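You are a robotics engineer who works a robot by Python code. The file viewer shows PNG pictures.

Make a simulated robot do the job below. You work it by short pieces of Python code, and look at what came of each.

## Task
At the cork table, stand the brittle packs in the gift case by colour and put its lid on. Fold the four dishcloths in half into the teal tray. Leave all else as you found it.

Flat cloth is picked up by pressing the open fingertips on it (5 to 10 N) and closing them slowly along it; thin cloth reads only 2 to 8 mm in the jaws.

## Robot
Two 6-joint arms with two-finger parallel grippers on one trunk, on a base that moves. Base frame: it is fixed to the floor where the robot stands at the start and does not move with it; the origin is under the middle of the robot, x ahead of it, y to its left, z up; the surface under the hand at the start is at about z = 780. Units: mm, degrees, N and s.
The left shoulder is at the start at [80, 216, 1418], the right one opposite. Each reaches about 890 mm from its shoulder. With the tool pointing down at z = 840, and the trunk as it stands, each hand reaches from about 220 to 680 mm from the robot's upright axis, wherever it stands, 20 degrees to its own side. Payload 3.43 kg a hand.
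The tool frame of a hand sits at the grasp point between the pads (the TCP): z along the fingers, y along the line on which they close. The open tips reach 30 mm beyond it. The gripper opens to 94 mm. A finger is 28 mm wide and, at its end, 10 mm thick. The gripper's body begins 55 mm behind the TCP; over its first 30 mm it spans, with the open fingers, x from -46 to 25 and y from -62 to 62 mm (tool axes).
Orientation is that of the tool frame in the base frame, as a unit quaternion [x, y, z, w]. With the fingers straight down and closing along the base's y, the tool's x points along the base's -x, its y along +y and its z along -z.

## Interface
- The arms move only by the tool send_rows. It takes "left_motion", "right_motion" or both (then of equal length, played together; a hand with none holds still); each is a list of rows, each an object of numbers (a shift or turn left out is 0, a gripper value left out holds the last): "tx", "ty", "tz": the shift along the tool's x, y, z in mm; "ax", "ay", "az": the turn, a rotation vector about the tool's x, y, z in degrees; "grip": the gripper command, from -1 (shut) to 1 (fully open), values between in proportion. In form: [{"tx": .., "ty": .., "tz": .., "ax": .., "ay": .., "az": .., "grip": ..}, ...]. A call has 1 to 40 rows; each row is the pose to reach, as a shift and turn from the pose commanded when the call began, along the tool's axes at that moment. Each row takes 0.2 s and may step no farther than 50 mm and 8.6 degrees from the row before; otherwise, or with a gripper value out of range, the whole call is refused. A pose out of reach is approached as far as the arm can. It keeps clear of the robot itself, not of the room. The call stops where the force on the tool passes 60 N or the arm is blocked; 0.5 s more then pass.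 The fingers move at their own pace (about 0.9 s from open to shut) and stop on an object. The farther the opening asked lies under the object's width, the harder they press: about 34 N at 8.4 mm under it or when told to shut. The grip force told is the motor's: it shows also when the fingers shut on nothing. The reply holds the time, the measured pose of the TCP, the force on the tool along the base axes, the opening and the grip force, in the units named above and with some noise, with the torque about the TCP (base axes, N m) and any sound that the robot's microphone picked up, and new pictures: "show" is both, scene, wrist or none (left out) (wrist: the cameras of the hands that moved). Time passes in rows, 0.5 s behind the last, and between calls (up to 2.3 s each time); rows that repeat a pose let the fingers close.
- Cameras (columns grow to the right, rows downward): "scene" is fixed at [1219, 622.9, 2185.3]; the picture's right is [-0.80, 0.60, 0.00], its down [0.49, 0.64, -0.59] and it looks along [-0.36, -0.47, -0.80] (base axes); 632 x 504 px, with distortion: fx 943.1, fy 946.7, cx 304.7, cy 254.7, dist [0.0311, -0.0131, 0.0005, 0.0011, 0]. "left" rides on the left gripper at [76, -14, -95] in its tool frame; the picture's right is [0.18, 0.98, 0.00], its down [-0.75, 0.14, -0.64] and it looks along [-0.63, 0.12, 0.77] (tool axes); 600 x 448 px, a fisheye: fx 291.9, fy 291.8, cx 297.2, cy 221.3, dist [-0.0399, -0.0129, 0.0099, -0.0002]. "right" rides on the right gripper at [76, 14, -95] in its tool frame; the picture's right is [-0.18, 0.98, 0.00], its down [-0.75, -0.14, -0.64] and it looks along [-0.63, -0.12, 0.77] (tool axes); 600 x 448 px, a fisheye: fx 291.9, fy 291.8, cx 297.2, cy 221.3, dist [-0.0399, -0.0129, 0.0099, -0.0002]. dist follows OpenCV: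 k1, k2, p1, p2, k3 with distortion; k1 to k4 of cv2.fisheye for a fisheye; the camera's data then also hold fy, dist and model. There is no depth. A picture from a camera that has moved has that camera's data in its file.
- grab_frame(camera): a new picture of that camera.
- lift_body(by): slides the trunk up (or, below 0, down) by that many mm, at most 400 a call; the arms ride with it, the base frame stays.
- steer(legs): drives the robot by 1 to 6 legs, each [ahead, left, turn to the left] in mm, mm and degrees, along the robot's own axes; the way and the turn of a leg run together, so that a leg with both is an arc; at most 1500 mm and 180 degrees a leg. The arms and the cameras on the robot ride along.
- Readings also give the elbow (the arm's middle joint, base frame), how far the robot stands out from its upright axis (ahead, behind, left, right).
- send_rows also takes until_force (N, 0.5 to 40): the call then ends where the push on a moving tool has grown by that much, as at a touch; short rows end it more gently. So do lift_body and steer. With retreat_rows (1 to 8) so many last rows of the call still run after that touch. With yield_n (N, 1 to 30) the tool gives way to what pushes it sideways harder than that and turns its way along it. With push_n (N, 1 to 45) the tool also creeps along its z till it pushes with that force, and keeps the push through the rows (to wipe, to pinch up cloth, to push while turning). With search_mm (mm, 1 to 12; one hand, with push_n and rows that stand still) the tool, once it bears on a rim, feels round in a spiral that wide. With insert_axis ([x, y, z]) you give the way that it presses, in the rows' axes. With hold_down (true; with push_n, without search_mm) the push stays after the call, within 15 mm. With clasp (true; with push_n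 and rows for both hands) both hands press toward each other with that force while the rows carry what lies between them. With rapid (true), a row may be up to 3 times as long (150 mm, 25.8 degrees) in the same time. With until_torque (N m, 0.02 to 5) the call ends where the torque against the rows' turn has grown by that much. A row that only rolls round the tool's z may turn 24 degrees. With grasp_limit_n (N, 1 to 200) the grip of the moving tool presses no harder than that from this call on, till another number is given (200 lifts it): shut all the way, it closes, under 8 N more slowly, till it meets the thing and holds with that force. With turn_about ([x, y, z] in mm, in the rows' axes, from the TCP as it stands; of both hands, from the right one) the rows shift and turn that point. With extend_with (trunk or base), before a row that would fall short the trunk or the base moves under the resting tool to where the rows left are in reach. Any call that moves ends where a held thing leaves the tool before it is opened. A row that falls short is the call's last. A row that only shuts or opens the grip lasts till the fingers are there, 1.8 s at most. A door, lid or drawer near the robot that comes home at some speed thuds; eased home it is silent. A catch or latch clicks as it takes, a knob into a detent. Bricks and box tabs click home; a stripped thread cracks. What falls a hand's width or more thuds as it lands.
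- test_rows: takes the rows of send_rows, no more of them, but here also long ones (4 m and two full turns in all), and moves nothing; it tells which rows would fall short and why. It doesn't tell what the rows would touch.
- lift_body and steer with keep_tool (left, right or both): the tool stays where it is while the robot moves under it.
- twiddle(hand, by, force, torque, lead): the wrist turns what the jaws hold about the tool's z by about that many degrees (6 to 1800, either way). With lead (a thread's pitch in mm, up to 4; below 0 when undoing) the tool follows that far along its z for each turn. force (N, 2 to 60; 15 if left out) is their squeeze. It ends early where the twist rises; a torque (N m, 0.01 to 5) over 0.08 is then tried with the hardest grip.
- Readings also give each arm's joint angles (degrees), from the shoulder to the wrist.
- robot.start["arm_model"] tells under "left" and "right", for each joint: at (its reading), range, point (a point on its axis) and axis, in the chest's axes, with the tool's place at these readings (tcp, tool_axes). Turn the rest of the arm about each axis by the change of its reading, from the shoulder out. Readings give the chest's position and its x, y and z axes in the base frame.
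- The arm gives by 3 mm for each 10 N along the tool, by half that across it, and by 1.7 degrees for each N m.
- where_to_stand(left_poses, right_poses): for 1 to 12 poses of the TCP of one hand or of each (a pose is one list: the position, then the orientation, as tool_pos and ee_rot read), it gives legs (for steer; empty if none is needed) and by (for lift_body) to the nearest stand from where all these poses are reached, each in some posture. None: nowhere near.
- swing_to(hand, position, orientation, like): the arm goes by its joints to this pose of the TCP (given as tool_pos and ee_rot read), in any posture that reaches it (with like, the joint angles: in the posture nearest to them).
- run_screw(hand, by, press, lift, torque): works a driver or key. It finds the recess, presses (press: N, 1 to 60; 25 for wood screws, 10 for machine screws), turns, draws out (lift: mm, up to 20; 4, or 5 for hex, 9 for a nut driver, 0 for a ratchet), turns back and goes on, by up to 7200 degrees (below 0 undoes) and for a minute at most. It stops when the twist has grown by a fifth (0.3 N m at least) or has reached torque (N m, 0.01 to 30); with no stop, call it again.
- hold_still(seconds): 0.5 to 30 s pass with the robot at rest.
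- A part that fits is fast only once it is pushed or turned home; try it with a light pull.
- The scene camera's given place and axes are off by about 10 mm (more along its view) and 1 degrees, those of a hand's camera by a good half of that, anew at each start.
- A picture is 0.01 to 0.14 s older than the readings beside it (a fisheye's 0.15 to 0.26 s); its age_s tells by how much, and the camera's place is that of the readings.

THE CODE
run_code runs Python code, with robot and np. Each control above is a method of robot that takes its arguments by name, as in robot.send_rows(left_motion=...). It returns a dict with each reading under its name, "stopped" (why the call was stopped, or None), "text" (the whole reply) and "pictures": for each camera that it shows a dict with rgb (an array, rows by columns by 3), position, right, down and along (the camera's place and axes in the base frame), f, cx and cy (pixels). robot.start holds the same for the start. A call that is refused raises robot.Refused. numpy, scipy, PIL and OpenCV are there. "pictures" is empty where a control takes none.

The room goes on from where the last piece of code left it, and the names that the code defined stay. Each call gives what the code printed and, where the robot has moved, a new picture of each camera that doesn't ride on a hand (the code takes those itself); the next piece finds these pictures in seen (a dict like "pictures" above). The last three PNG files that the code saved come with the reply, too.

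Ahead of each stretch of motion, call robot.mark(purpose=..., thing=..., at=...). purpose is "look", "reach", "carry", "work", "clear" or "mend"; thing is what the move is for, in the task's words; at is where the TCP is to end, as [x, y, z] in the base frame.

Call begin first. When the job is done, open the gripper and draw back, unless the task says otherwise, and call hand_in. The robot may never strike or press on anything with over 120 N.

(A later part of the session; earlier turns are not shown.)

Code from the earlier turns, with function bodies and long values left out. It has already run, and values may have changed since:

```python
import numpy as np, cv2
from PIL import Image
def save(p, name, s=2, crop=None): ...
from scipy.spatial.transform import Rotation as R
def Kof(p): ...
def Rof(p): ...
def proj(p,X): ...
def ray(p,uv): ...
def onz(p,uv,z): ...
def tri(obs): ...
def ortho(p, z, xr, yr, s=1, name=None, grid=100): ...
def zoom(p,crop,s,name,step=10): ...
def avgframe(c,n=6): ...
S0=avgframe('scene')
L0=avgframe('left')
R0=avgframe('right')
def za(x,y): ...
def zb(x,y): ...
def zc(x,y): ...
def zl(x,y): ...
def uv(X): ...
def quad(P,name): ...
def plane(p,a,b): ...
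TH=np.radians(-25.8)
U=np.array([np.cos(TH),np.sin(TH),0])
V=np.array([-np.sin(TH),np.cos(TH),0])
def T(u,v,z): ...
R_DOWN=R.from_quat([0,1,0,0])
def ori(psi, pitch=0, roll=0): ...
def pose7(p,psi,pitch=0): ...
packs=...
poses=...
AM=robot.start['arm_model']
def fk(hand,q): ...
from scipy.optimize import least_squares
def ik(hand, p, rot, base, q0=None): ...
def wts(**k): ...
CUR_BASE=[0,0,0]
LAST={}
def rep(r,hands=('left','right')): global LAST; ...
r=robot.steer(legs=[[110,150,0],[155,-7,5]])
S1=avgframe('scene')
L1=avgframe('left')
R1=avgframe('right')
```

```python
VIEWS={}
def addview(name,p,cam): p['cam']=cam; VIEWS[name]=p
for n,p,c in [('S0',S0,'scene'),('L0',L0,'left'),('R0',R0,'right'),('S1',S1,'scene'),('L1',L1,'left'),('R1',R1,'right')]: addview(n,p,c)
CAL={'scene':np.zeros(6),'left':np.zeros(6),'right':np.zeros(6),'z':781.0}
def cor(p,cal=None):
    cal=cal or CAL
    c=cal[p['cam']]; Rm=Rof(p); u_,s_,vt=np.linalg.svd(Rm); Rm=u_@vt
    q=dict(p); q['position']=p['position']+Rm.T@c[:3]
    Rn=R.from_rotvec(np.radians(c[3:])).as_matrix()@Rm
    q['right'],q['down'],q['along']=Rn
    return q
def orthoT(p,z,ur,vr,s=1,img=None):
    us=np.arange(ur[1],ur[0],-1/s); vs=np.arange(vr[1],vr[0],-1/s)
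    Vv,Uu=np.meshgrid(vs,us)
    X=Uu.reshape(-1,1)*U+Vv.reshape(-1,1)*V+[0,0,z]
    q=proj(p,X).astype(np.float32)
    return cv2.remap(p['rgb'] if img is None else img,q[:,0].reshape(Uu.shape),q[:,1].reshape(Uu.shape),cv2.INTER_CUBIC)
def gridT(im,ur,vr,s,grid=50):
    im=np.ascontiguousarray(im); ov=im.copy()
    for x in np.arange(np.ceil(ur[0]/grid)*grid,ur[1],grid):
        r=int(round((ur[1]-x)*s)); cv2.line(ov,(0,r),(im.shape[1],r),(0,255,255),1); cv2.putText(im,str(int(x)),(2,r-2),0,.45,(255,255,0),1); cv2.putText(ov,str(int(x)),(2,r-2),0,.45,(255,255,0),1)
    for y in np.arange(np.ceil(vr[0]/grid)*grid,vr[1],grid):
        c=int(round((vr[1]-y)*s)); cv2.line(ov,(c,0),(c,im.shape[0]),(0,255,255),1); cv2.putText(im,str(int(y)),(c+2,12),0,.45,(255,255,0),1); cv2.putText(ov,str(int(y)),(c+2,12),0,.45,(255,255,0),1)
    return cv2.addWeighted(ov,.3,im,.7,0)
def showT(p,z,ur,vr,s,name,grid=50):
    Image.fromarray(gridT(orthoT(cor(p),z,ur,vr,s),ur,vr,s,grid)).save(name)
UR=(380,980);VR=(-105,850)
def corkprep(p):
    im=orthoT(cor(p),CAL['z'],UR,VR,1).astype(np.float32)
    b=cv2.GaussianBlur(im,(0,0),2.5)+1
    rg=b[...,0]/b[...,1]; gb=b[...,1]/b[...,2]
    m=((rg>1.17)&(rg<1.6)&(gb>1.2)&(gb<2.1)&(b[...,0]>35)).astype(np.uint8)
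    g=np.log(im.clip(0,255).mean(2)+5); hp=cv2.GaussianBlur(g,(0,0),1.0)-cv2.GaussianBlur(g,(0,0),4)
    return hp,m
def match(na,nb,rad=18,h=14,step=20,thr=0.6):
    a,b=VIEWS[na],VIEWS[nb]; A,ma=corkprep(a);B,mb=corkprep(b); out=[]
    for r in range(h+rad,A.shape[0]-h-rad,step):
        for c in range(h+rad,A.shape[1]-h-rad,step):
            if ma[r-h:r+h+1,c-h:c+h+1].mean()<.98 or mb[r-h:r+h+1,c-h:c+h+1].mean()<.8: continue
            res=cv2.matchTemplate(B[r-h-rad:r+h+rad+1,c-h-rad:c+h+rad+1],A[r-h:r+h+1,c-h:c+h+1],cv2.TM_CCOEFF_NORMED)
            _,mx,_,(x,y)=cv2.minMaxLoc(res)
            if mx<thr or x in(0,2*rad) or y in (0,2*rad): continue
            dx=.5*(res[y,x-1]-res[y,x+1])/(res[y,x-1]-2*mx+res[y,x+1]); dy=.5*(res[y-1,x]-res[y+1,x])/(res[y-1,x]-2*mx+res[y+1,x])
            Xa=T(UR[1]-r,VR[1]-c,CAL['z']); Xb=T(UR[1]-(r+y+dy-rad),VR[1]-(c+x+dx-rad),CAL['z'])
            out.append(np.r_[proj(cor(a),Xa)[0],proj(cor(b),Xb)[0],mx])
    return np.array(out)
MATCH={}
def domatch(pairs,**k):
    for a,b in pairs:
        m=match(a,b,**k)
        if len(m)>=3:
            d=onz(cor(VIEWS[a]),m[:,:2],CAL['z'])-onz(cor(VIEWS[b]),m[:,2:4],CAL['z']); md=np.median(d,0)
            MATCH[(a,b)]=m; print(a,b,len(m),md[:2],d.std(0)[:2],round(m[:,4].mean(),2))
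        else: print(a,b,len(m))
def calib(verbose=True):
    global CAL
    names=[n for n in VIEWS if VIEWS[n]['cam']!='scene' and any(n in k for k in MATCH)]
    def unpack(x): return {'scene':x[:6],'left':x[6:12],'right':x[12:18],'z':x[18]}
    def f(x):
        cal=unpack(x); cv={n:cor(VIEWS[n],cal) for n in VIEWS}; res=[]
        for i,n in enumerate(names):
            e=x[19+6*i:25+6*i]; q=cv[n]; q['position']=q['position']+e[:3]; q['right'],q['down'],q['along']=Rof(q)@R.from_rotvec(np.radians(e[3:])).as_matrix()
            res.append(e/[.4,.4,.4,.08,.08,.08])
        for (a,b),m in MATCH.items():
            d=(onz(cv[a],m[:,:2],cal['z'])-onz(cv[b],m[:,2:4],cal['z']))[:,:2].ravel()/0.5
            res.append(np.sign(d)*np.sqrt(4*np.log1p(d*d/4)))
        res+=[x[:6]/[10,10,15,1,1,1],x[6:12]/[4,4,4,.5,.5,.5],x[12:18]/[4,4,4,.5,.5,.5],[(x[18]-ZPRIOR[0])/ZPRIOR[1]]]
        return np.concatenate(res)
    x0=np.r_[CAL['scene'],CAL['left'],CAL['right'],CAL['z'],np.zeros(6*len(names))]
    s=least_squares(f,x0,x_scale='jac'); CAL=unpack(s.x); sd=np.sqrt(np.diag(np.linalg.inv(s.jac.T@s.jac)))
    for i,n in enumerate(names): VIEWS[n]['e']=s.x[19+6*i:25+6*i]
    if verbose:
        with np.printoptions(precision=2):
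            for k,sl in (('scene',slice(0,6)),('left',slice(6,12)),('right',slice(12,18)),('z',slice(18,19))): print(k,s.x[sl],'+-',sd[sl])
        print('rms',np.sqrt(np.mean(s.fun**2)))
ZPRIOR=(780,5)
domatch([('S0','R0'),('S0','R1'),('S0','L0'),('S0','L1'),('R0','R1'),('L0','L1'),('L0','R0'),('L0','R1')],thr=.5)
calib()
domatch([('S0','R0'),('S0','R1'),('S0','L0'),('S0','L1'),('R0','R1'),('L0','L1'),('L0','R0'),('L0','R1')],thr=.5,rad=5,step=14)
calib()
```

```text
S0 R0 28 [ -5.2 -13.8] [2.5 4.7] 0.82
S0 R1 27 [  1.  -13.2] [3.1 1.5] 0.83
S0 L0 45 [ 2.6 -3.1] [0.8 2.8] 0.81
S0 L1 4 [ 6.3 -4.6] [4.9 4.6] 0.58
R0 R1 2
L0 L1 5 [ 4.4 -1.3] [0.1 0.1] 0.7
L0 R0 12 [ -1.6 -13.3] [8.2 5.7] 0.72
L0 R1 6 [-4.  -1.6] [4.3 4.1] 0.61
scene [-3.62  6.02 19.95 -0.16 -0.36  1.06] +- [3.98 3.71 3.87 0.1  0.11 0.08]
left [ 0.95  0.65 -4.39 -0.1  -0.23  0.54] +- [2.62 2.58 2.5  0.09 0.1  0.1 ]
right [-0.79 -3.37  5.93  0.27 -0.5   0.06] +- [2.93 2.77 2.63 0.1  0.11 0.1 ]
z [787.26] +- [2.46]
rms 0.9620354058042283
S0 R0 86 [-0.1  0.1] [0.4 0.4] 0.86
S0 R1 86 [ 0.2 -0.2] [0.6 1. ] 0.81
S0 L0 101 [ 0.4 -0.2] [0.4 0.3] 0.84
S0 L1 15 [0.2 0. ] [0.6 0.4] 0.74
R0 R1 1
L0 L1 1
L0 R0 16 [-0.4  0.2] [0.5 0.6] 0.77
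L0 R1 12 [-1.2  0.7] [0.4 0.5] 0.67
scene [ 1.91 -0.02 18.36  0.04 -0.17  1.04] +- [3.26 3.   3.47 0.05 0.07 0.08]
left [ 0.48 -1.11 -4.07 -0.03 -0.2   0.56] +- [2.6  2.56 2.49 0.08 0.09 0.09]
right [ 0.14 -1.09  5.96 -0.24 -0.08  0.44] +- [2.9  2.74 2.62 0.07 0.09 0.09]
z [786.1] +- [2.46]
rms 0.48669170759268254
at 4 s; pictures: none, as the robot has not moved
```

```python
def toolpt(r,hand,x): return np.array(r[hand+'_tool_pos'])+R.from_quat(r[hand+'_ee_rot']).apply(x)
CAMT={'right':dict(position=np.array([76.,14,-95])),'left':dict(position=np.array([76.,-14,-95]))}
for h,p in (('right',R0),('left',L0)):
    r=robot.start; Rt=R.from_quat(r[h+'_ee_rot']).as_matrix()
    print(h,Rt.T@(p['position']-r[h+'_tool_pos']), np.round(Rof(p)@Rt,4).tolist())
def drawzoom(p,crop,s,name,pts=(),lines=(),step=10,gain=1):
    im=np.clip(p['rgb'][crop[1]:crop[3],crop[0]:crop[2]].astype(float)*gain,0,255).astype(np.uint8)
    im=np.ascontiguousarray(cv2.resize(im,None,fx=s,fy=s,interpolation=cv2.INTER_CUBIC))
    f=lambda q:(np.array(q)-crop[:2]+.5)*s-.5
    for q in pts:
        cv2.circle(im,tuple(int(round(a)) for a in f(q)),3,(255,0,255),1,cv2.LINE_AA)
    for l in lines:
        cv2.polylines(im,[np.round(f(l)*16).astype(np.int32)],False,(0,255,255),1,cv2.LINE_AA,4)
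    for u in range((crop[0]//step+1)*step,crop[2],step):
        c=int((u-crop[0]+.5)*s); cv2.line(im,(c,0),(c,8),(0,255,255),1)
        if u%(2*step)==0: cv2.putText(im,str(u),(c-12,22),0,.45,(0,255,255),1)
    for v in range((crop[1]//step+1)*step,crop[3],step):
        r=int((v-crop[1]+.5)*s); cv2.line(im,(0,r),(8,r),(0,255,255),1)
        if v%(2*step)==0: cv2.putText(im,str(v),(10,r+4),0,.45,(0,255,255),1)
    if name: Image.fromarray(im).save(name)
    return im
def seg(p,a,b,n=12): return proj(p,np.linspace(a,b,n))
def fingerlines(p,r,h):
    L=[]; g=r[h+'_finger_gap']/2
    for sg in (-1,1):
        c=[[14,sg*g,30],[-14,sg*g,30],[-14,sg*(g+10),30],[14,sg*(g+10),30]]
        for i in range(4): L.append(seg(p,toolpt(r,h,c[i]),toolpt(r,h,c[(i+1)%4])))
        for cc in (c[0],c[1],c[3]): L.append(seg(p,toolpt(r,h,cc),toolpt(r,h,[cc[0],cc[1],0])))
    return L
a=drawzoom(R0,(140,140,260,300),5,None,lines=fingerlines(cor(R0),robot.start,'right'),gain=1.6)
b=drawzoom(R0,(390,120,510,280),5,None,lines=fingerlines(cor(R0),robot.start,'right'),gain=1.3)
Image.fromarray(np.hstack([a,b])).save('a.png')
a=drawzoom(L0,(120,120,240,280),5,None,lines=fingerlines(cor(L0),robot.start,'left'),gain=1.6)
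b=drawzoom(L0,(360,150,480,310),5,None,lines=fingerlines(cor(L0),robot.start,'left'),gain=1.6)
Image.fromarray(np.hstack([a,b])).save('b.png')
```

```text
right [ 75.5  15.3 -94.9] [[-0.1847, 0.9828, 0.0005], [-0.7537, -0.1413, -0.6419], [-0.6308, -0.119, 0.7668]]
left [ 75.6 -14.5 -95. ] [[0.1836, 0.983, -0.0002], [-0.7542, 0.1407, -0.6414], [-0.6305, 0.1179, 0.7672]]
at 4 s; pictures: a.png, b.png
```

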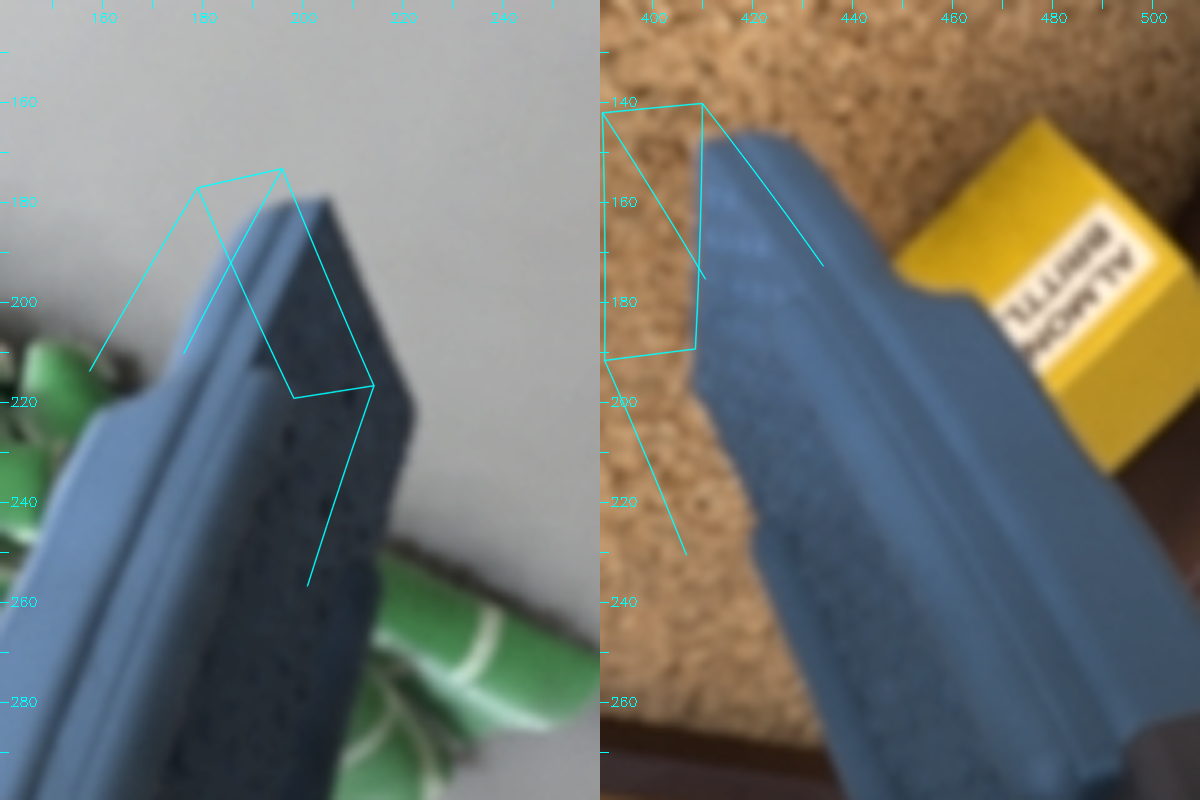

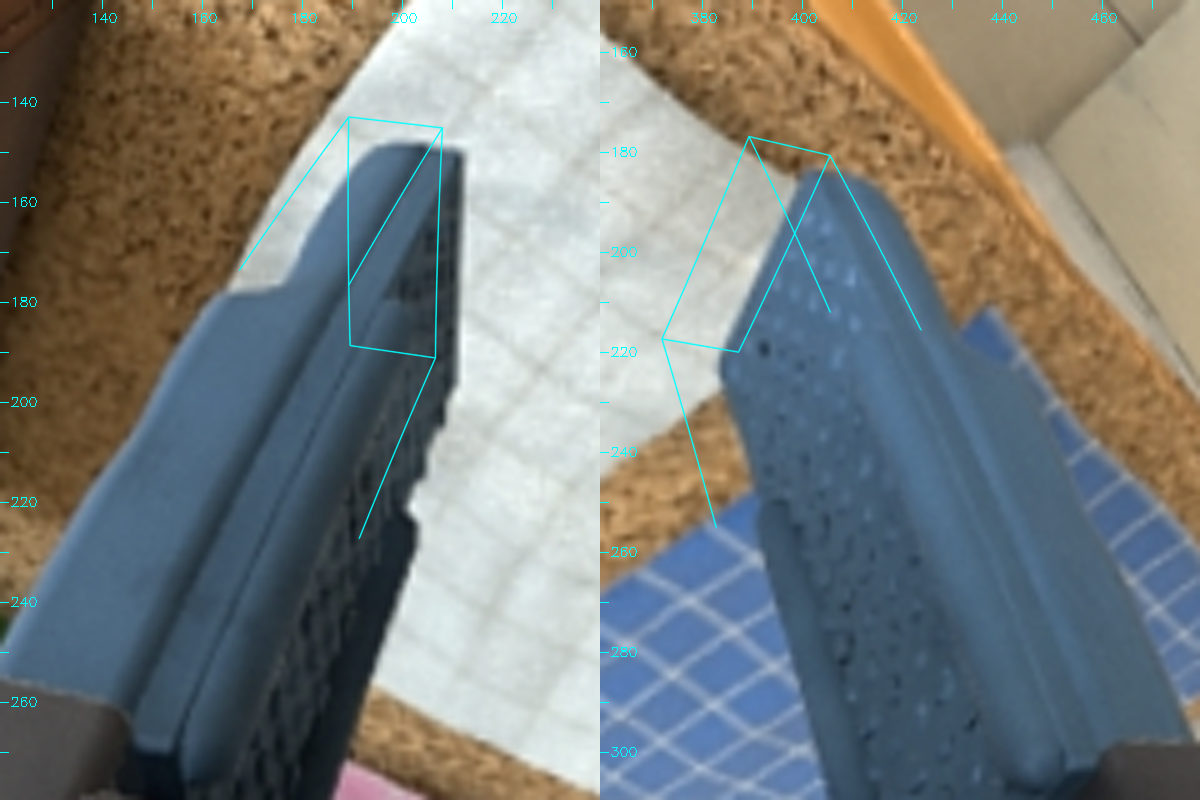

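```python
FING=[('R0','right',robot.start,[([14,-47,30],(205.3,179)),([-14,-47,30],(222,221.5)),([14,47,30],(409,148)),([-14,47,30],(407,195.5))]),
      ('L0','left',robot.start,[([14,-47,30],(211.5,150)),([-14,-47,30],(210.5,196)),([14,47,30],(400,183.5)),([-14,47,30],(383.5,222.5))])]
FSIG=2.0
def calib(verbose=True):
    global CAL
    names=[n for n in VIEWS if VIEWS[n]['cam']!='scene' and any(n in k for k in MATCH)]
    def unpack(x): return {'scene':x[:6],'left':x[6:12],'right':x[12:18],'z':x[18]}
    def f(x):
        cal=unpack(x); cv={n:cor(VIEWS[n],cal) for n in VIEWS if any(n in k for k in MATCH)}; res=[]
        for n,h,r,pp in FING:
            res.append((proj(cv[n],[toolpt(r,h,a) for a,b in pp])-[b for a,b in pp]).ravel()/FSIG)
        for i,n in enumerate(names):
            e=x[19+6*i:25+6*i]; q=cv[n]; q['position']=q['position']+e[:3]; q['right'],q['down'],q['along']=Rof(q)@R.from_rotvec(np.radians(e[3:])).as_matrix()
            res.append(e/[.4,.4,.4,.08,.08,.08])
        for (a,b),m in MATCH.items():
            d=(onz(cv[a],m[:,:2],cal['z'])-onz(cv[b],m[:,2:4],cal['z']))[:,:2].ravel()/0.5
            res.append(np.sign(d)*np.sqrt(4*np.log1p(d*d/4)))
        res+=[x[:6]/[10,10,15,1,1,1],x[6:12]/[4,4,6,.5,.5,.5],x[12:18]/[4,4,6,.5,.5,.5],[(x[18]-ZPRIOR[0])/ZPRIOR[1]]]
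        return np.concatenate(res)
    x0=np.r_[CAL['scene'],CAL['left'],CAL['right'],CAL['z'],np.zeros(6*len(names))]
    s=least_squares(f,x0,x_scale='jac'); CAL=unpack(s.x); sd=np.sqrt(np.diag(np.linalg.inv(s.jac.T@s.jac)))
    for i,n in enumerate(names): VIEWS[n]['e']=s.x[19+6*i:25+6*i]
    if verbose:
        with np.printoptions(precision=2):
            for k,sl in (('scene',slice(0,6)),('left',slice(6,12)),('right',slice(12,18)),('z',slice(18,19))): print(k,s.x[sl],'+-',sd[sl])
            print('rms',np.sqrt(np.mean(s.fun**2)),'finger',s.fun[:16]*FSIG)
calib()
showT(R1,829,(700,1000),(-150,300),2.6,'a.png')
showT(S0,829,(700,1000),(-150,300),2.6,'b.png')
showT(L1,780,(350,1050),(200,1200),1.2,'c.png')
```

```text
scene [-3.03  0.74 21.23  0.04 -0.19  0.97] +- [1.89 1.71 1.83 0.05 0.06 0.06]
left [-3.98 -4.91  0.76 -0.01 -0.15  0.5 ] +- [0.51 0.49 1.07 0.08 0.08 0.08]
right [-6.02 -4.08 11.65 -0.25 -0.02  0.38] +- [0.5  0.48 1.07 0.07 0.08 0.08]
z [779.12] +- [1.01]
rms 0.5043203189569735 finger [-1.25 -1.74  0.82  0.86 -1.97 -1.83 -1.37  1.28  2.15 -0.22  1.39  1.24  0.5  -0.59 -1.8   1.31]
at 4 s; pictures: a.png, b.png, c.png
```

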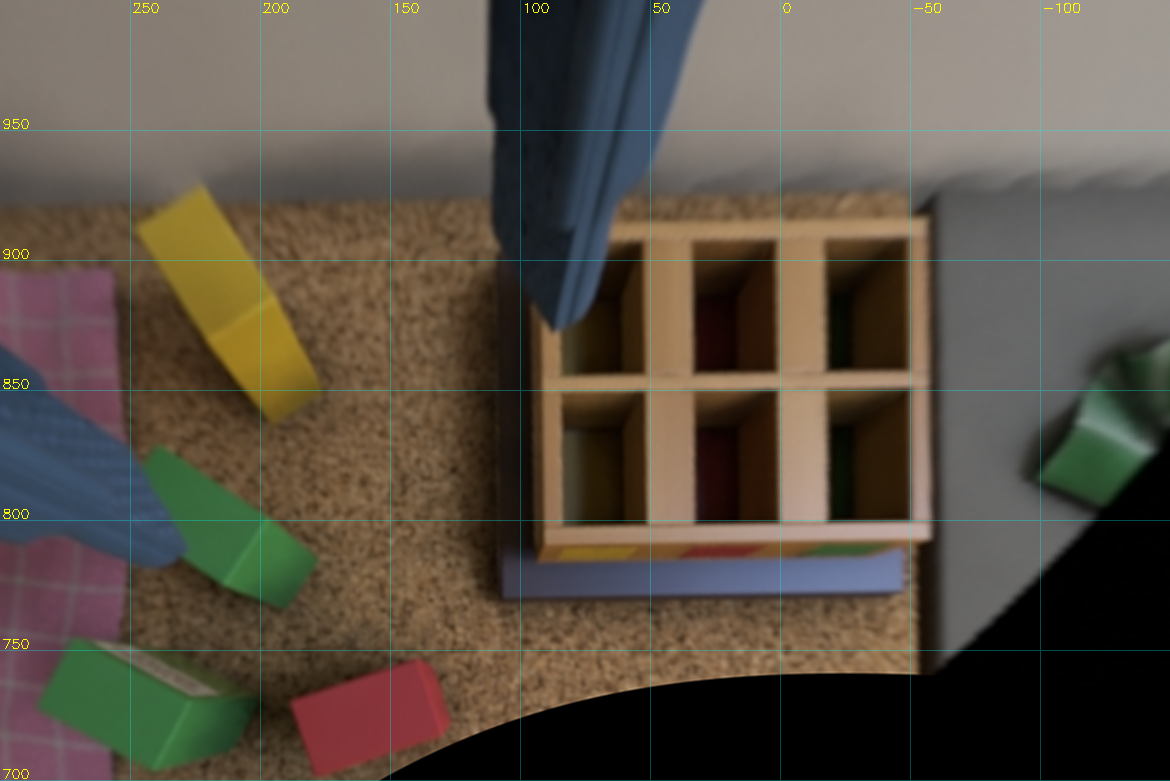

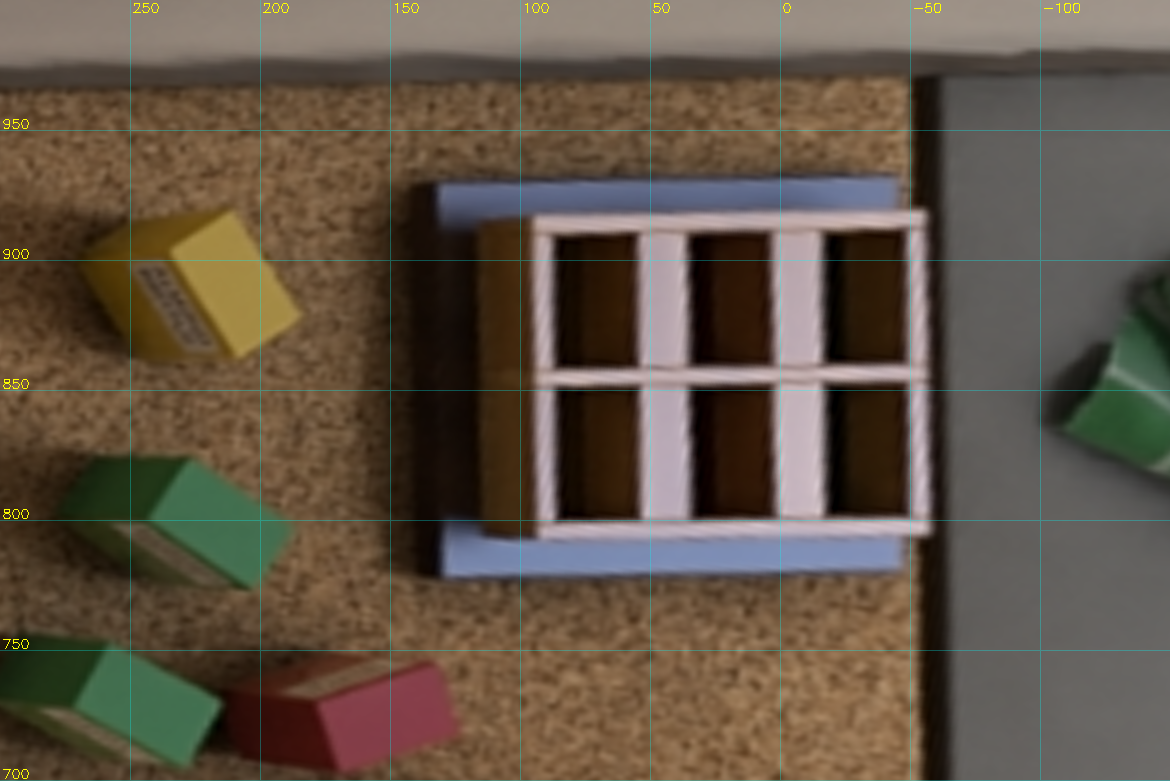

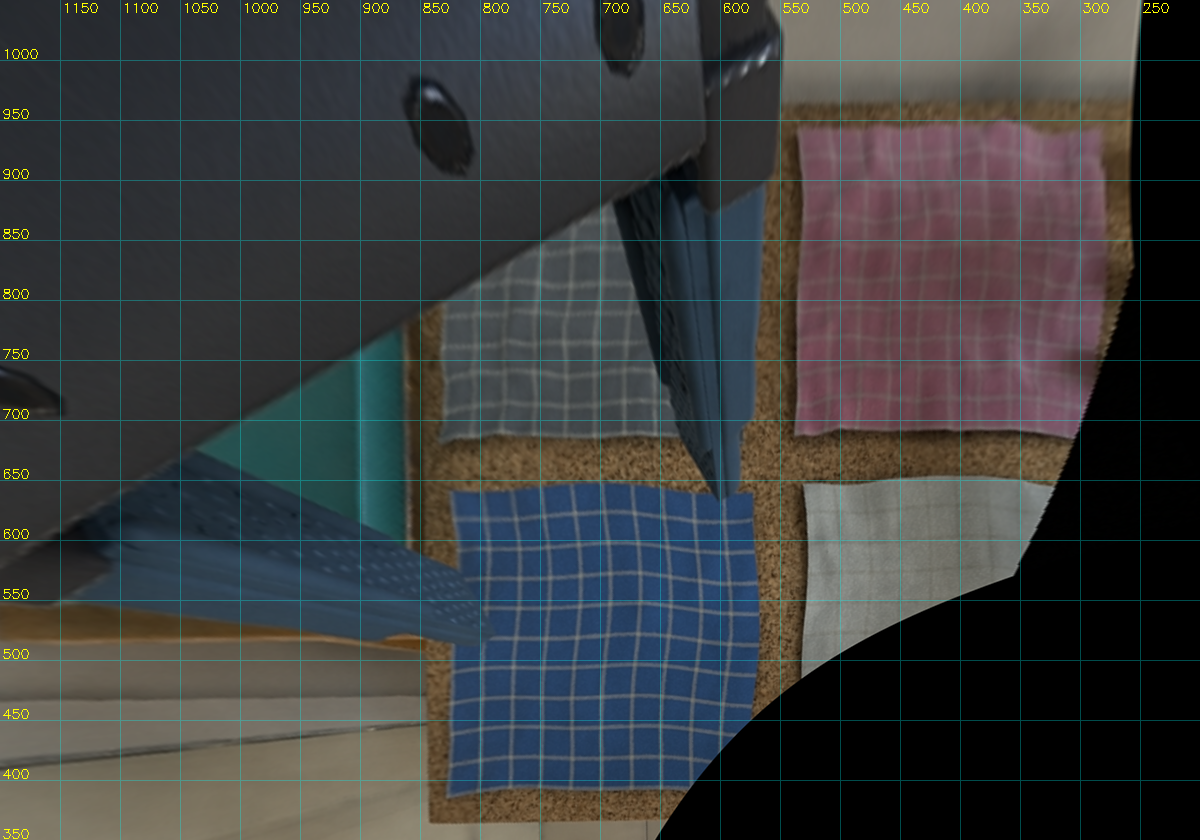

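```python
from scipy.ndimage import map_coordinates
def rz(a): a=np.radians(a); return np.array([[np.cos(a),-np.sin(a),0],[np.sin(a),np.cos(a),0],[0,0,1]])
def box_edges(c,Rm,dims,cam,only=None):
    # visible edges of a box; c = middle
    h=np.array(dims)/2; E=[]
    loc=Rm.T@(cam-c)
    for ax in range(3):
        o=[i for i in range(3) if i!=ax]
        for s1 in(-1,1):
            for s2 in(-1,1):
                vis=(s1*loc[o[0]]>h[o[0]],s2*loc[o[1]]>h[o[1]])
                a=np.zeros(3);a[o[0]]=s1*h[o[0]];a[o[1]]=s2*h[o[1]];b=a.copy();a[ax]=-h[ax];b[ax]=h[ax]
                E.append((c+Rm@a,c+Rm@b,any(vis)))
    return E
def rect_edges(c,Rm,a,b):
    P_=[c+Rm@np.array([sx*a/2,sy*b/2,0]) for sx,sy in((1,1),(-1,1),(-1,-1),(1,-1))]
    return [(P_[i],P_[(i+1)%4],True) for i in range(4)]
def prepimg(p):
    if 'lin' not in p: p['lin']=cv2.GaussianBlur(p['rgb'].astype(np.float32),(0,0),.6)
    return p['lin']
def fit_edges(views,model,x0,sig,rads=(5,3,2,1.5),masks=None,ns=9,thr=4,verbose=True):
    x=np.array(x0,float); x0=x.copy(); cv=[cor(p) for p in views]; ts=np.linspace(.12,.88,ns)
    for rad in rads:
        obs=[]
        for vi,p in enumerate(cv):
            im=prepimg(views[vi]); E=model(x,p)
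            for ei,(a,b,vis) in enumerate(E):
                if not vis: continue
                X=a+ts[:,None]*(b-a); q=proj(p,X); q2=proj(p,X+(b-a)*.01); t=q2-q; ln=np.linalg.norm(t,axis=1)
                if ln.mean()*100<5: continue
                t/=ln[:,None]; n=np.c_[-t[:,1],t[:,0]]; ss=np.arange(-rad-1,rad+1.01,.25)
                for k in range(ns):
                    if not(3<q[k,0]<im.shape[1]-4 and 3<q[k,1]<im.shape[0]-4): continue
                    if masks and masks[vi] is not None and masks[vi][int(q[k,1]),int(q[k,0])]: continue
                    pr=0
                    for off in(-1,0,1):
                        pp=q[k]+ss[:,None]*n[k]+off*t[k]
                        pr=pr+np.stack([map_coordinates(im[...,c],[pp[:,1],pp[:,0]],order=1,mode='nearest') for c in range(3)],1)/3
                    g=np.linalg.norm(pr[6:]-pr[:-6],axis=1)/1.5; s2=ss[3:-3]
                    j=np.argmax(g*np.exp(-.5*(s2/(rad*1.5))**2)); 
                    while 0<j<len(g)-1 and (g[j+1]>g[j] or g[j-1]>g[j]): j+=1 if g[j+1]>g[j] else -1
                    if j in(0,len(g)-1) or g[j]<thr: continue
                    d=s2[j]+.25*.5*(g[j-1]-g[j+1])/(g[j-1]-2*g[j]+g[j+1]-1e-9)
                    obs.append((vi,ei,ts[k],*(q[k]+d*n[k]),*n[k]))
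        obs=np.array(obs)
        def f(x,raw=False):
            res=[]
            for vi,p in enumerate(cv):
                o=obs[obs[:,0]==vi]
                if not len(o): continue
                E=model(x,p); A=np.array([e[0] for e in E])[o[:,1].astype(int)];B=np.array([e[1] for e in E])[o[:,1].astype(int)]
                res.append(((proj(p,A+o[:,2:3]*(B-A))-o[:,3:5])*o[:,5:7]).sum(1))
            d=np.concatenate(res)
            if raw: return d
            d=d/.5
            return np.r_[np.sign(d)*np.sqrt(2*np.log1p(d*d/2)),(x-x0)/sig]
        s=least_squares(f,x,x_scale=np.minimum(sig,1)); x=s.x
    d=f(x,True)
    if verbose:
        with np.printoptions(precision=2): print(x,'n',len(d),'med',round(float(np.median(abs(d))),2),'sd',np.sqrt(np.diag(np.linalg.inv(s.jac.T@s.jac))))
    return x
def overlay(p,E,name=None,s=None,pad=15,gain=1.2,size=600):
    q=cor(p); L=[seg(q,a,b) for a,b,v in E if v]; A=np.concatenate(L); A=A[A[:,0]>-500]
    H,W=p['rgb'].shape[:2]
    crop=[int(max(0,A[:,0].min()-pad)),int(max(0,A[:,1].min()-pad)),int(min(W,A[:,0].max()+pad)),int(min(H,A[:,1].max()+pad))]
    s=s or size/max(crop[2]-crop[0],crop[3]-crop[1])
    im=drawzoom(p,crop,s,name,lines=L,gain=gain,step=20)
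    out=np.zeros((size+2,size+2,3),np.uint8); out[:im.shape[0],:im.shape[1]]=im[:size+2,:size+2]
    return out
def sheet(ims,name,cols=2):
    while len(ims)%cols: ims.append(np.zeros_like(ims[0]))
    Image.fromarray(np.vstack([np.hstack(ims[i:i+cols]) for i in range(0,len(ims),cols)])).save(name)
def case_model(x,p):
    c=np.array([x[0],x[1],x[3]]);Rm=rz(x[2]); E=rect_edges(c,Rm,x[8],x[9])
    for i in(-.5,.5):
        for j in(-1,0,1): E+=rect_edges(c+Rm@np.array([i*x[6],j*x[7],0]),Rm,x[4],x[5])
    return E
def gripmask(h,gap):
    # gripper pixels in a hand camera
    base={'right':R0,'left':L0}[h]; p=cor(base); r=robot.start; m=np.zeros((448,600),np.uint8); g=gap/2
    for sg in(-1,1):
        for z0,z1,th in((31,5,12),(8,-60,19)):
            pts=[[xx,sg*yy,zz] for xx in(-15.5,15.5) for yy in(g-1.5,g+th) for zz in np.linspace(z0,z1,4)]
            q=proj(p,[toolpt(r,h,a) for a in pts]); q=q[q[:,0]>-500]
            cv2.fillConvexPoly(m,cv2.convexHull(q.astype(np.int32)),1)
    top={'right':[(100,320),(250,325),(400,311),(545,270),(570,448),(90,448)],'left':[(85,265),(250,297),(400,307),(497,305),(520,448),(80,448)]}[h]
    cv2.fillPoly(m,[np.array(top,np.int32)],1)
    yy,xx=np.mgrid[:448,:600]; m[np.hypot(xx-297,yy-221)>298]=1
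    return m>0
mR=gripmask('right',94)
c0=T(856,17,0)
CASE=fit_edges([S0,R1],case_model,[c0[0],c0[1],-26.2,826,52,33,58,52,125,151],np.array([10,10,3,10,3,3,3,3,5,5.]),masks=[None,mR],rads=(3,2,1.5,1.2))
print(uv(np.r_[CASE[:2],0]))
sheet([overlay(p,case_model(CASE,p)) for p in (S0,R1,R0,L0)],'a.png')
```

```text
[ 777.18 -358.95  -25.01  824.69   52.55   32.79   59.04   52.06  125.71  151.93] n 483 med 0.11 sd [0.05 0.11 0.05 0.14 0.09 0.1  0.09 0.07 0.23 0.26]
[[855.9  15.1   0. ]]
at 4 s; pictures: a.png
```

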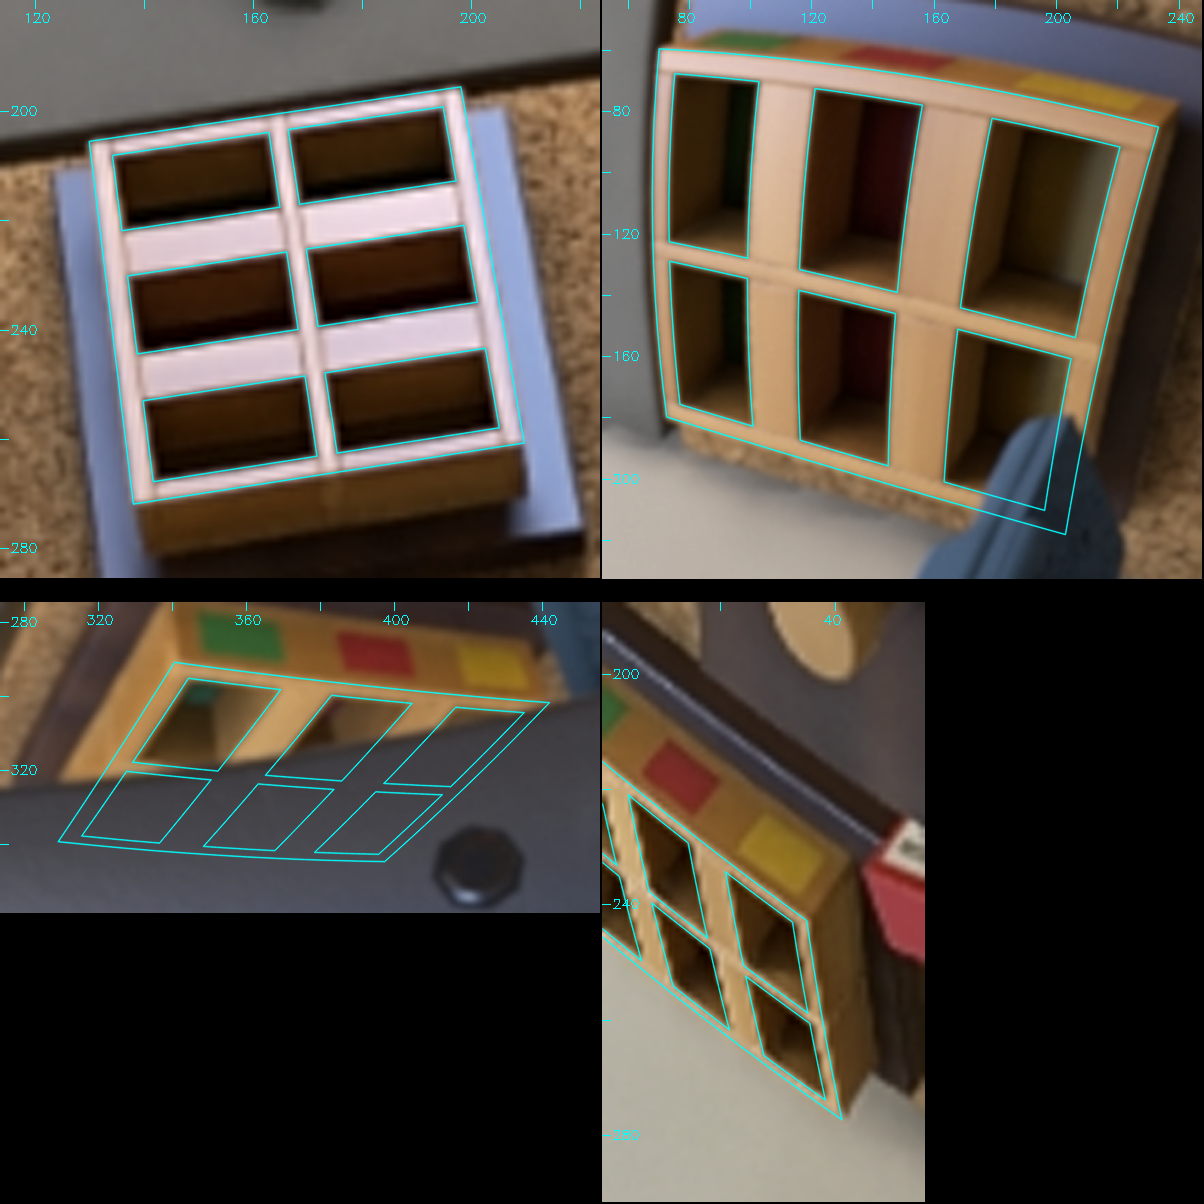

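```python
def pack_model(x,p): return box_edges(np.array([x[0],x[1],CAL['z']+x[5]/2]),rz(x[2]),x[3:6],p['position'])
tops={'Y1':[za(199,892),za(336,789),za(405,854),za(264,954)],'G1':[za(547,886),za(626,754),za(720,791),za(641,923)],'G2':[za(818,941),za(876,798),za(974,823),za(915,967)],
'R1':[za(778,572),za(865,531),za(945,651),za(856,694)],'Y2':[zb(329,394),zb(345,318),zb(506,340),zb(491,415)],'R2':[zb(662,130),zb(706,66),zb(842,124),zb(800,184)]}
PK={};ims=[]
for k in tops:
    c=onz(cor(S0),tops[k],843).mean(0); rv=R0 if k in('Y2','R2') else R1
    PK[k]=fit_edges([S0,rv],pack_model,[c[0],c[1],packs[k][1]+1,48,28.5,64],np.array([5,5,5,2,2,4.]),masks=[None,mR],rads=(4,3,2,1.5))
    ims+=[overlay(p,pack_model(PK[k],p),size=300) for p in (S0,rv)]
sheet(ims,'a.png',4)
c=onz(cor(S0),[zb(304,492),zb(856,406),zb(976,792),zb(400,887)],852).mean(0)
mL=gripmask('left',94)
LID=fit_edges([S0,R0,L0],pack_model,[c[0],c[1],-25,166,142,72],np.array([5,5,5,4,4,6.]),masks=[None,mR,mL],rads=(4,3,2,1.5),thr=2)
def plate_model(x,p): return box_edges(np.array([x[0],x[1],CAL['z']+x[5]/2]),rz(x[2]),x[3:6],p['position'])
PLATE=fit_edges([S0,R1,R0],plate_model,[CASE[0],CASE[1],CASE[2],158,184,12],np.array([2,2,1,4,4,6.]),masks=[None,mR,mR],rads=(3,2,1.5),thr=2)
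sheet([overlay(p,pack_model(LID,p),size=400,gain=1.6) for p in (S0,R0,L0)]+[overlay(p,pack_model(PLATE,p),size=400,gain=1.6) for p in (S0,R1,R0)],'b.png',3)
print(tri([(cor(S0),zb(639,579)),(cor(R0),zc(1068,765)),(cor(L0),zl(146,563))]))
```

```text
[ 896.16 -193.25    6.96   48.23   29.71   60.14] n 134 med 0.21 sd [0.11 0.09 0.28 0.2  0.15 0.17]
[ 815.93 -148.31   30.7    49.08   29.47   60.89] n 123 med 0.24 sd [0.11 0.11 0.27 0.29 0.15 0.26]
[765.63 -92.96  36.35  48.29  29.22  60.42] n 147 med 0.24 sd [0.08 0.11 0.25 0.18 0.17 0.19]
[ 720.63 -173.94   82.29   48.56   29.4    60.1 ] n 141 med 0.29 sd [0.07 0.09 0.27 0.18 0.15 0.3 ]
[ 571.34 -243.33  -45.39   49.26   28.8    59.89] n 89 med 0.12 sd [0.15 0.16 0.59 0.3  0.32 0.18]
[ 430.89 -260.16  -64.35   49.26   28.8    59.22] n 145 med 0.35 sd [0.08 0.12 0.28 0.2  0.17 0.21]
[ 586.22 -118.82  -24.73  167.16  141.43   70.86] n 177 med 0.22 sd [0.1  0.13 0.07 0.2  0.24 0.15]
[ 777.46 -358.24  -24.86  154.96  183.32   13.52] n 124 med 0.29 sd [0.15 0.12 0.08 0.3  0.23 0.3 ]
(array([ 585.6, -118.9,  877.3]), [0.7511025826843551, 0.4135454345627826, 0.8055600304392719])
at 4 s; pictures: a.png, b.png
```

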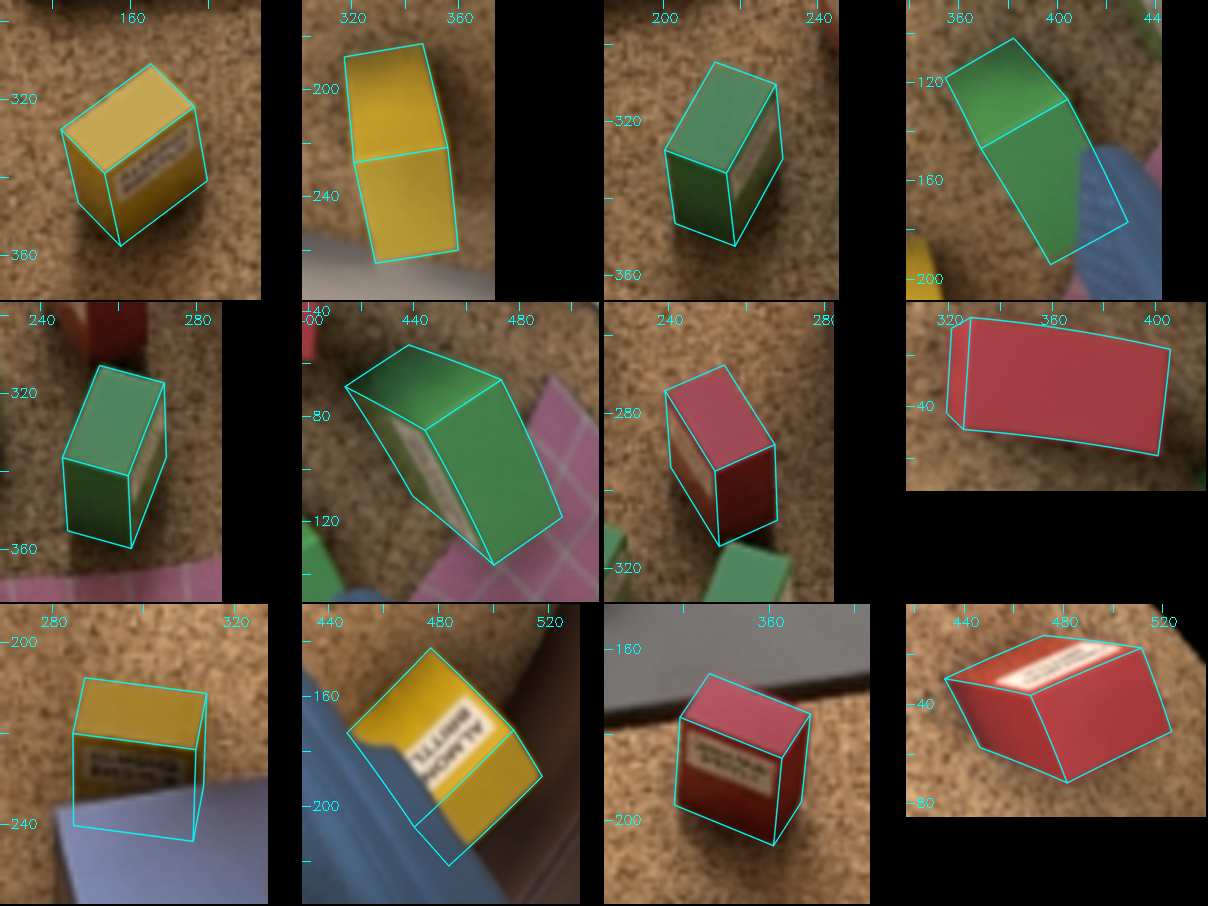

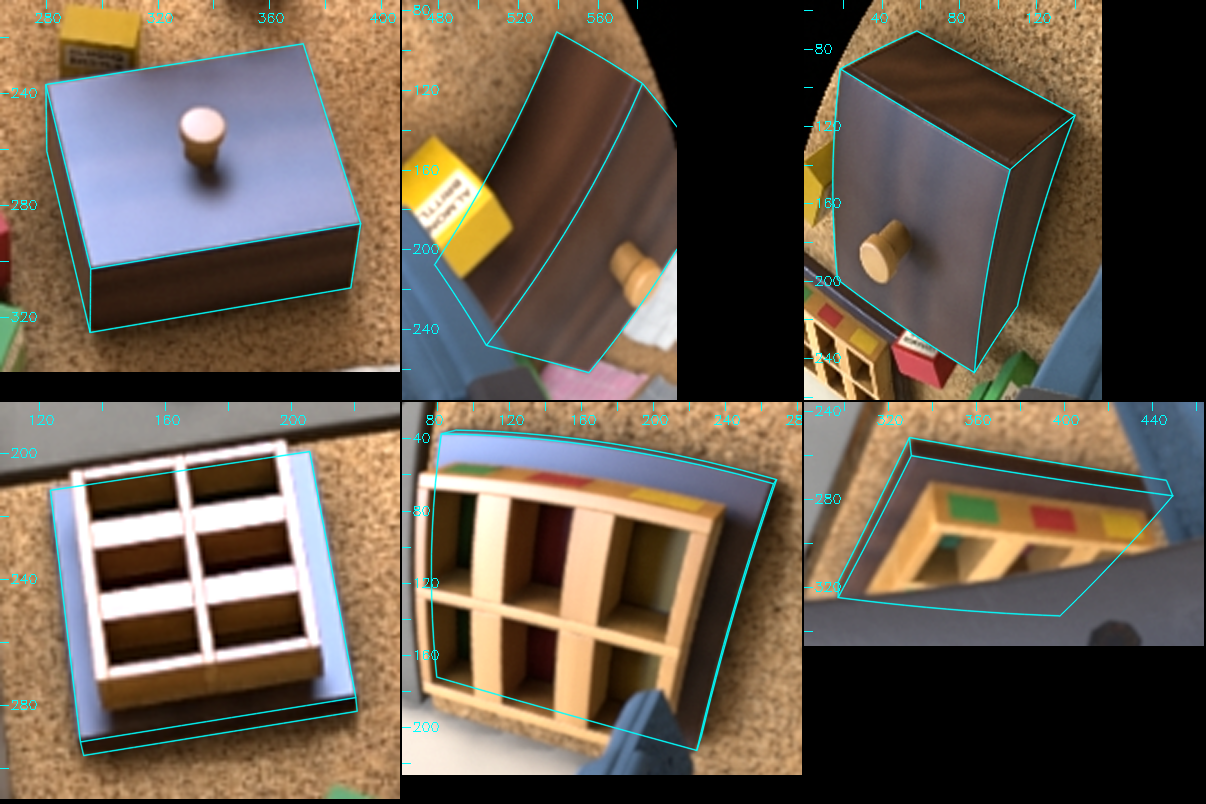

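```python
from scipy.spatial.transform import Slerp
def G(mm): return float(np.clip(mm/47.-1,-1,1))
def cur(h): return np.array(LAST[h+'_tool_pos'],float),R.from_quat(LAST[h+'_ee_rot'])
def dense(h,wps,blend):
    p0,r0=cur(h); Ps=[p0]+[np.array(w[0],float) for w in wps]; Rs=[r0]
    for w in wps: Rs.append(Rs[-1] if w[1] is None else (ori(w[1]) if np.isscalar(w[1]) else w[1]))
    n=len(wps); N=60; s=np.linspace(0,n,n*N+1); Ps=np.array(Ps)
    P_=np.stack([np.interp(s,np.arange(n+1),Ps[:,k]) for k in range(3)],1)
    for i in range(1,n):
        l0=np.linalg.norm(Ps[i]-Ps[i-1]);l1=np.linalg.norm(Ps[i+1]-Ps[i]); b=blend[i-1] if hasattr(blend,'__len__') else blend
        if b<=0 or min(l0,l1)<1e-3: continue
        f0=min(.5,b/l0);f1=min(.5,b/l1); A=Ps[i]+(Ps[i-1]-Ps[i])*f0;B=Ps[i]+(Ps[i+1]-Ps[i])*f1
        m=(s>=i-f0)&(s<=i+f1); t=np.where(s[m]<i,.5*(s[m]-(i-f0))/f0,.5+.5*(s[m]-i)/f1)[:,None]
        P_[m]=(1-t)**2*A+2*t*(1-t)*Ps[i]+t**2*B
    Q=Slerp(np.arange(n+1),R.concatenate(Rs))(s)
    return s,P_,Q
def plan(W,v=190,w=38,blend=30,acc=.45):
    # W: {hand:[(pos,ori,gap or None,[speed]),...]}; equal numbers of waypoints
    D={h:dense(h,W[h],blend) for h in W}; s=D[list(W)[0]][0]; dt=np.zeros(len(s)-1)
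    for h in W:
        _,P_,Q=D[h]; seg_i=np.minimum(s[:-1].astype(int),len(W[h])-1); vv=np.array([x[3] if len(x)>3 else v for x in W[h]])[seg_i]
        dt=np.maximum(dt,np.maximum(np.linalg.norm(np.diff(P_,axis=0),axis=1)/vv,np.degrees((Q[:-1].inv()*Q[1:]).magnitude())/w))
    tau=np.r_[0,np.cumsum(dt+1e-7)]; Tt=tau[-1]; a=min(acc,Tt); n=max(1,int(np.ceil((Tt+a)/.2))); tt=np.linspace(0,Tt+a,n+1)[1:]
    pr=np.where(tt<a,tt**2/(2*a),np.where(tt>Tt,Tt-(Tt+a-tt)**2/(2*a),tt-a/2)); ss=np.interp(pr,tau,s); out={}
    for h in W:
        _,P_,Q=D[h]; pp=np.stack([np.interp(ss,s,P_[:,k]) for k in range(3)],1); qq=Slerp(s,Q)(np.clip(ss,0,s[-1]))
        gg=[W[h][min(int(x-1e-9),len(W[h])-1)][2] for x in ss]
        out[h]=[(pp[i],qq[i],gg[i]) for i in range(n)]
    return out
def torows(h,L):
    p0,r0=cur(h); rows=[]
    for p,q,g in L:
        t=r0.inv().apply(p-p0); a=np.degrees((r0.inv()*q).as_rotvec())
        row=dict(zip(('tx','ty','tz','ax','ay','az'),[round(float(x),2) for x in (*t,*a)]))
        if g is not None: row['grip']=round(G(g),4)
        rows.append(row)
    return rows
def go(W,v=190,w=38,blend=30,end=None,test=False,quiet=False,**kw):
    pl=plan(W,v,w,blend)
    if end is not None:
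        for h in pl:
            for g in (end[h] if isinstance(end,dict) else end): pl[h].append((pl[h][-1][0],pl[h][-1][1],g))
    args={h+'_motion':torows(h,pl[h]) for h in pl}
    if test: print(len(list(args.values())[0]),'rows:',robot.test_rows(**args)['text']); return pl
    r=robot.send_rows(**args,**kw)
    if quiet:
        global LAST
        LAST=r
    else: rep(r,tuple(W))
    return r
def snap(h,name,n=3):
    p=avgframe(h,n); addview(name,p,h); p['r']={k:v for k,v in LAST.items() if k!='pictures'}; return p
ZG=CAL['z']+60.2+7
x=PK['G1']
robot.mark(purpose='reach',thing='green brittle pack',at=[x[0],x[1],ZG])
r=go({'right':[([x[0],x[1],885],x[2],48)]})
R2=snap('right','R2')
xx=fit_edges([R2],pack_model,x,np.array([5,5,5,.1,.1,.1]),masks=[gripmask('right',48)],rads=(6,4,2,1.5)); print(xx-x)
drawzoom(R2,(0,0,600,448),2,'a.png',lines=[seg(cor(R2),a,b) for a,b,v in pack_model(x,cor(R2)) if v]+fingerlines(cor(R2),r,'right'),step=50);
```

```text
t=5.9 stopped=None
 right: p=[ 816.2 -148.3  884.9] uv=[799.4 221.7] psi/pitch/roll=[30.6 -0.1  0.1] F=[0.0, 0.4, -0.2] gap=48.3 gf=0.1
 base=[266.5, 151.5, 4.9] chest=[265.9, 149.3, 1417.4] right joints allow a turn about the tool's z of: [210.0, -130.0]
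[ 817.2  -147.65   30.32   49.09   29.36   60.92] n 54 med 0.26 sd [0.09 0.07 0.22 0.1  0.07 0.1 ]
[ 1.3  0.7 -0.4  0.  -0.1  0. ]
at 6 s; pictures: scene, a.png
```

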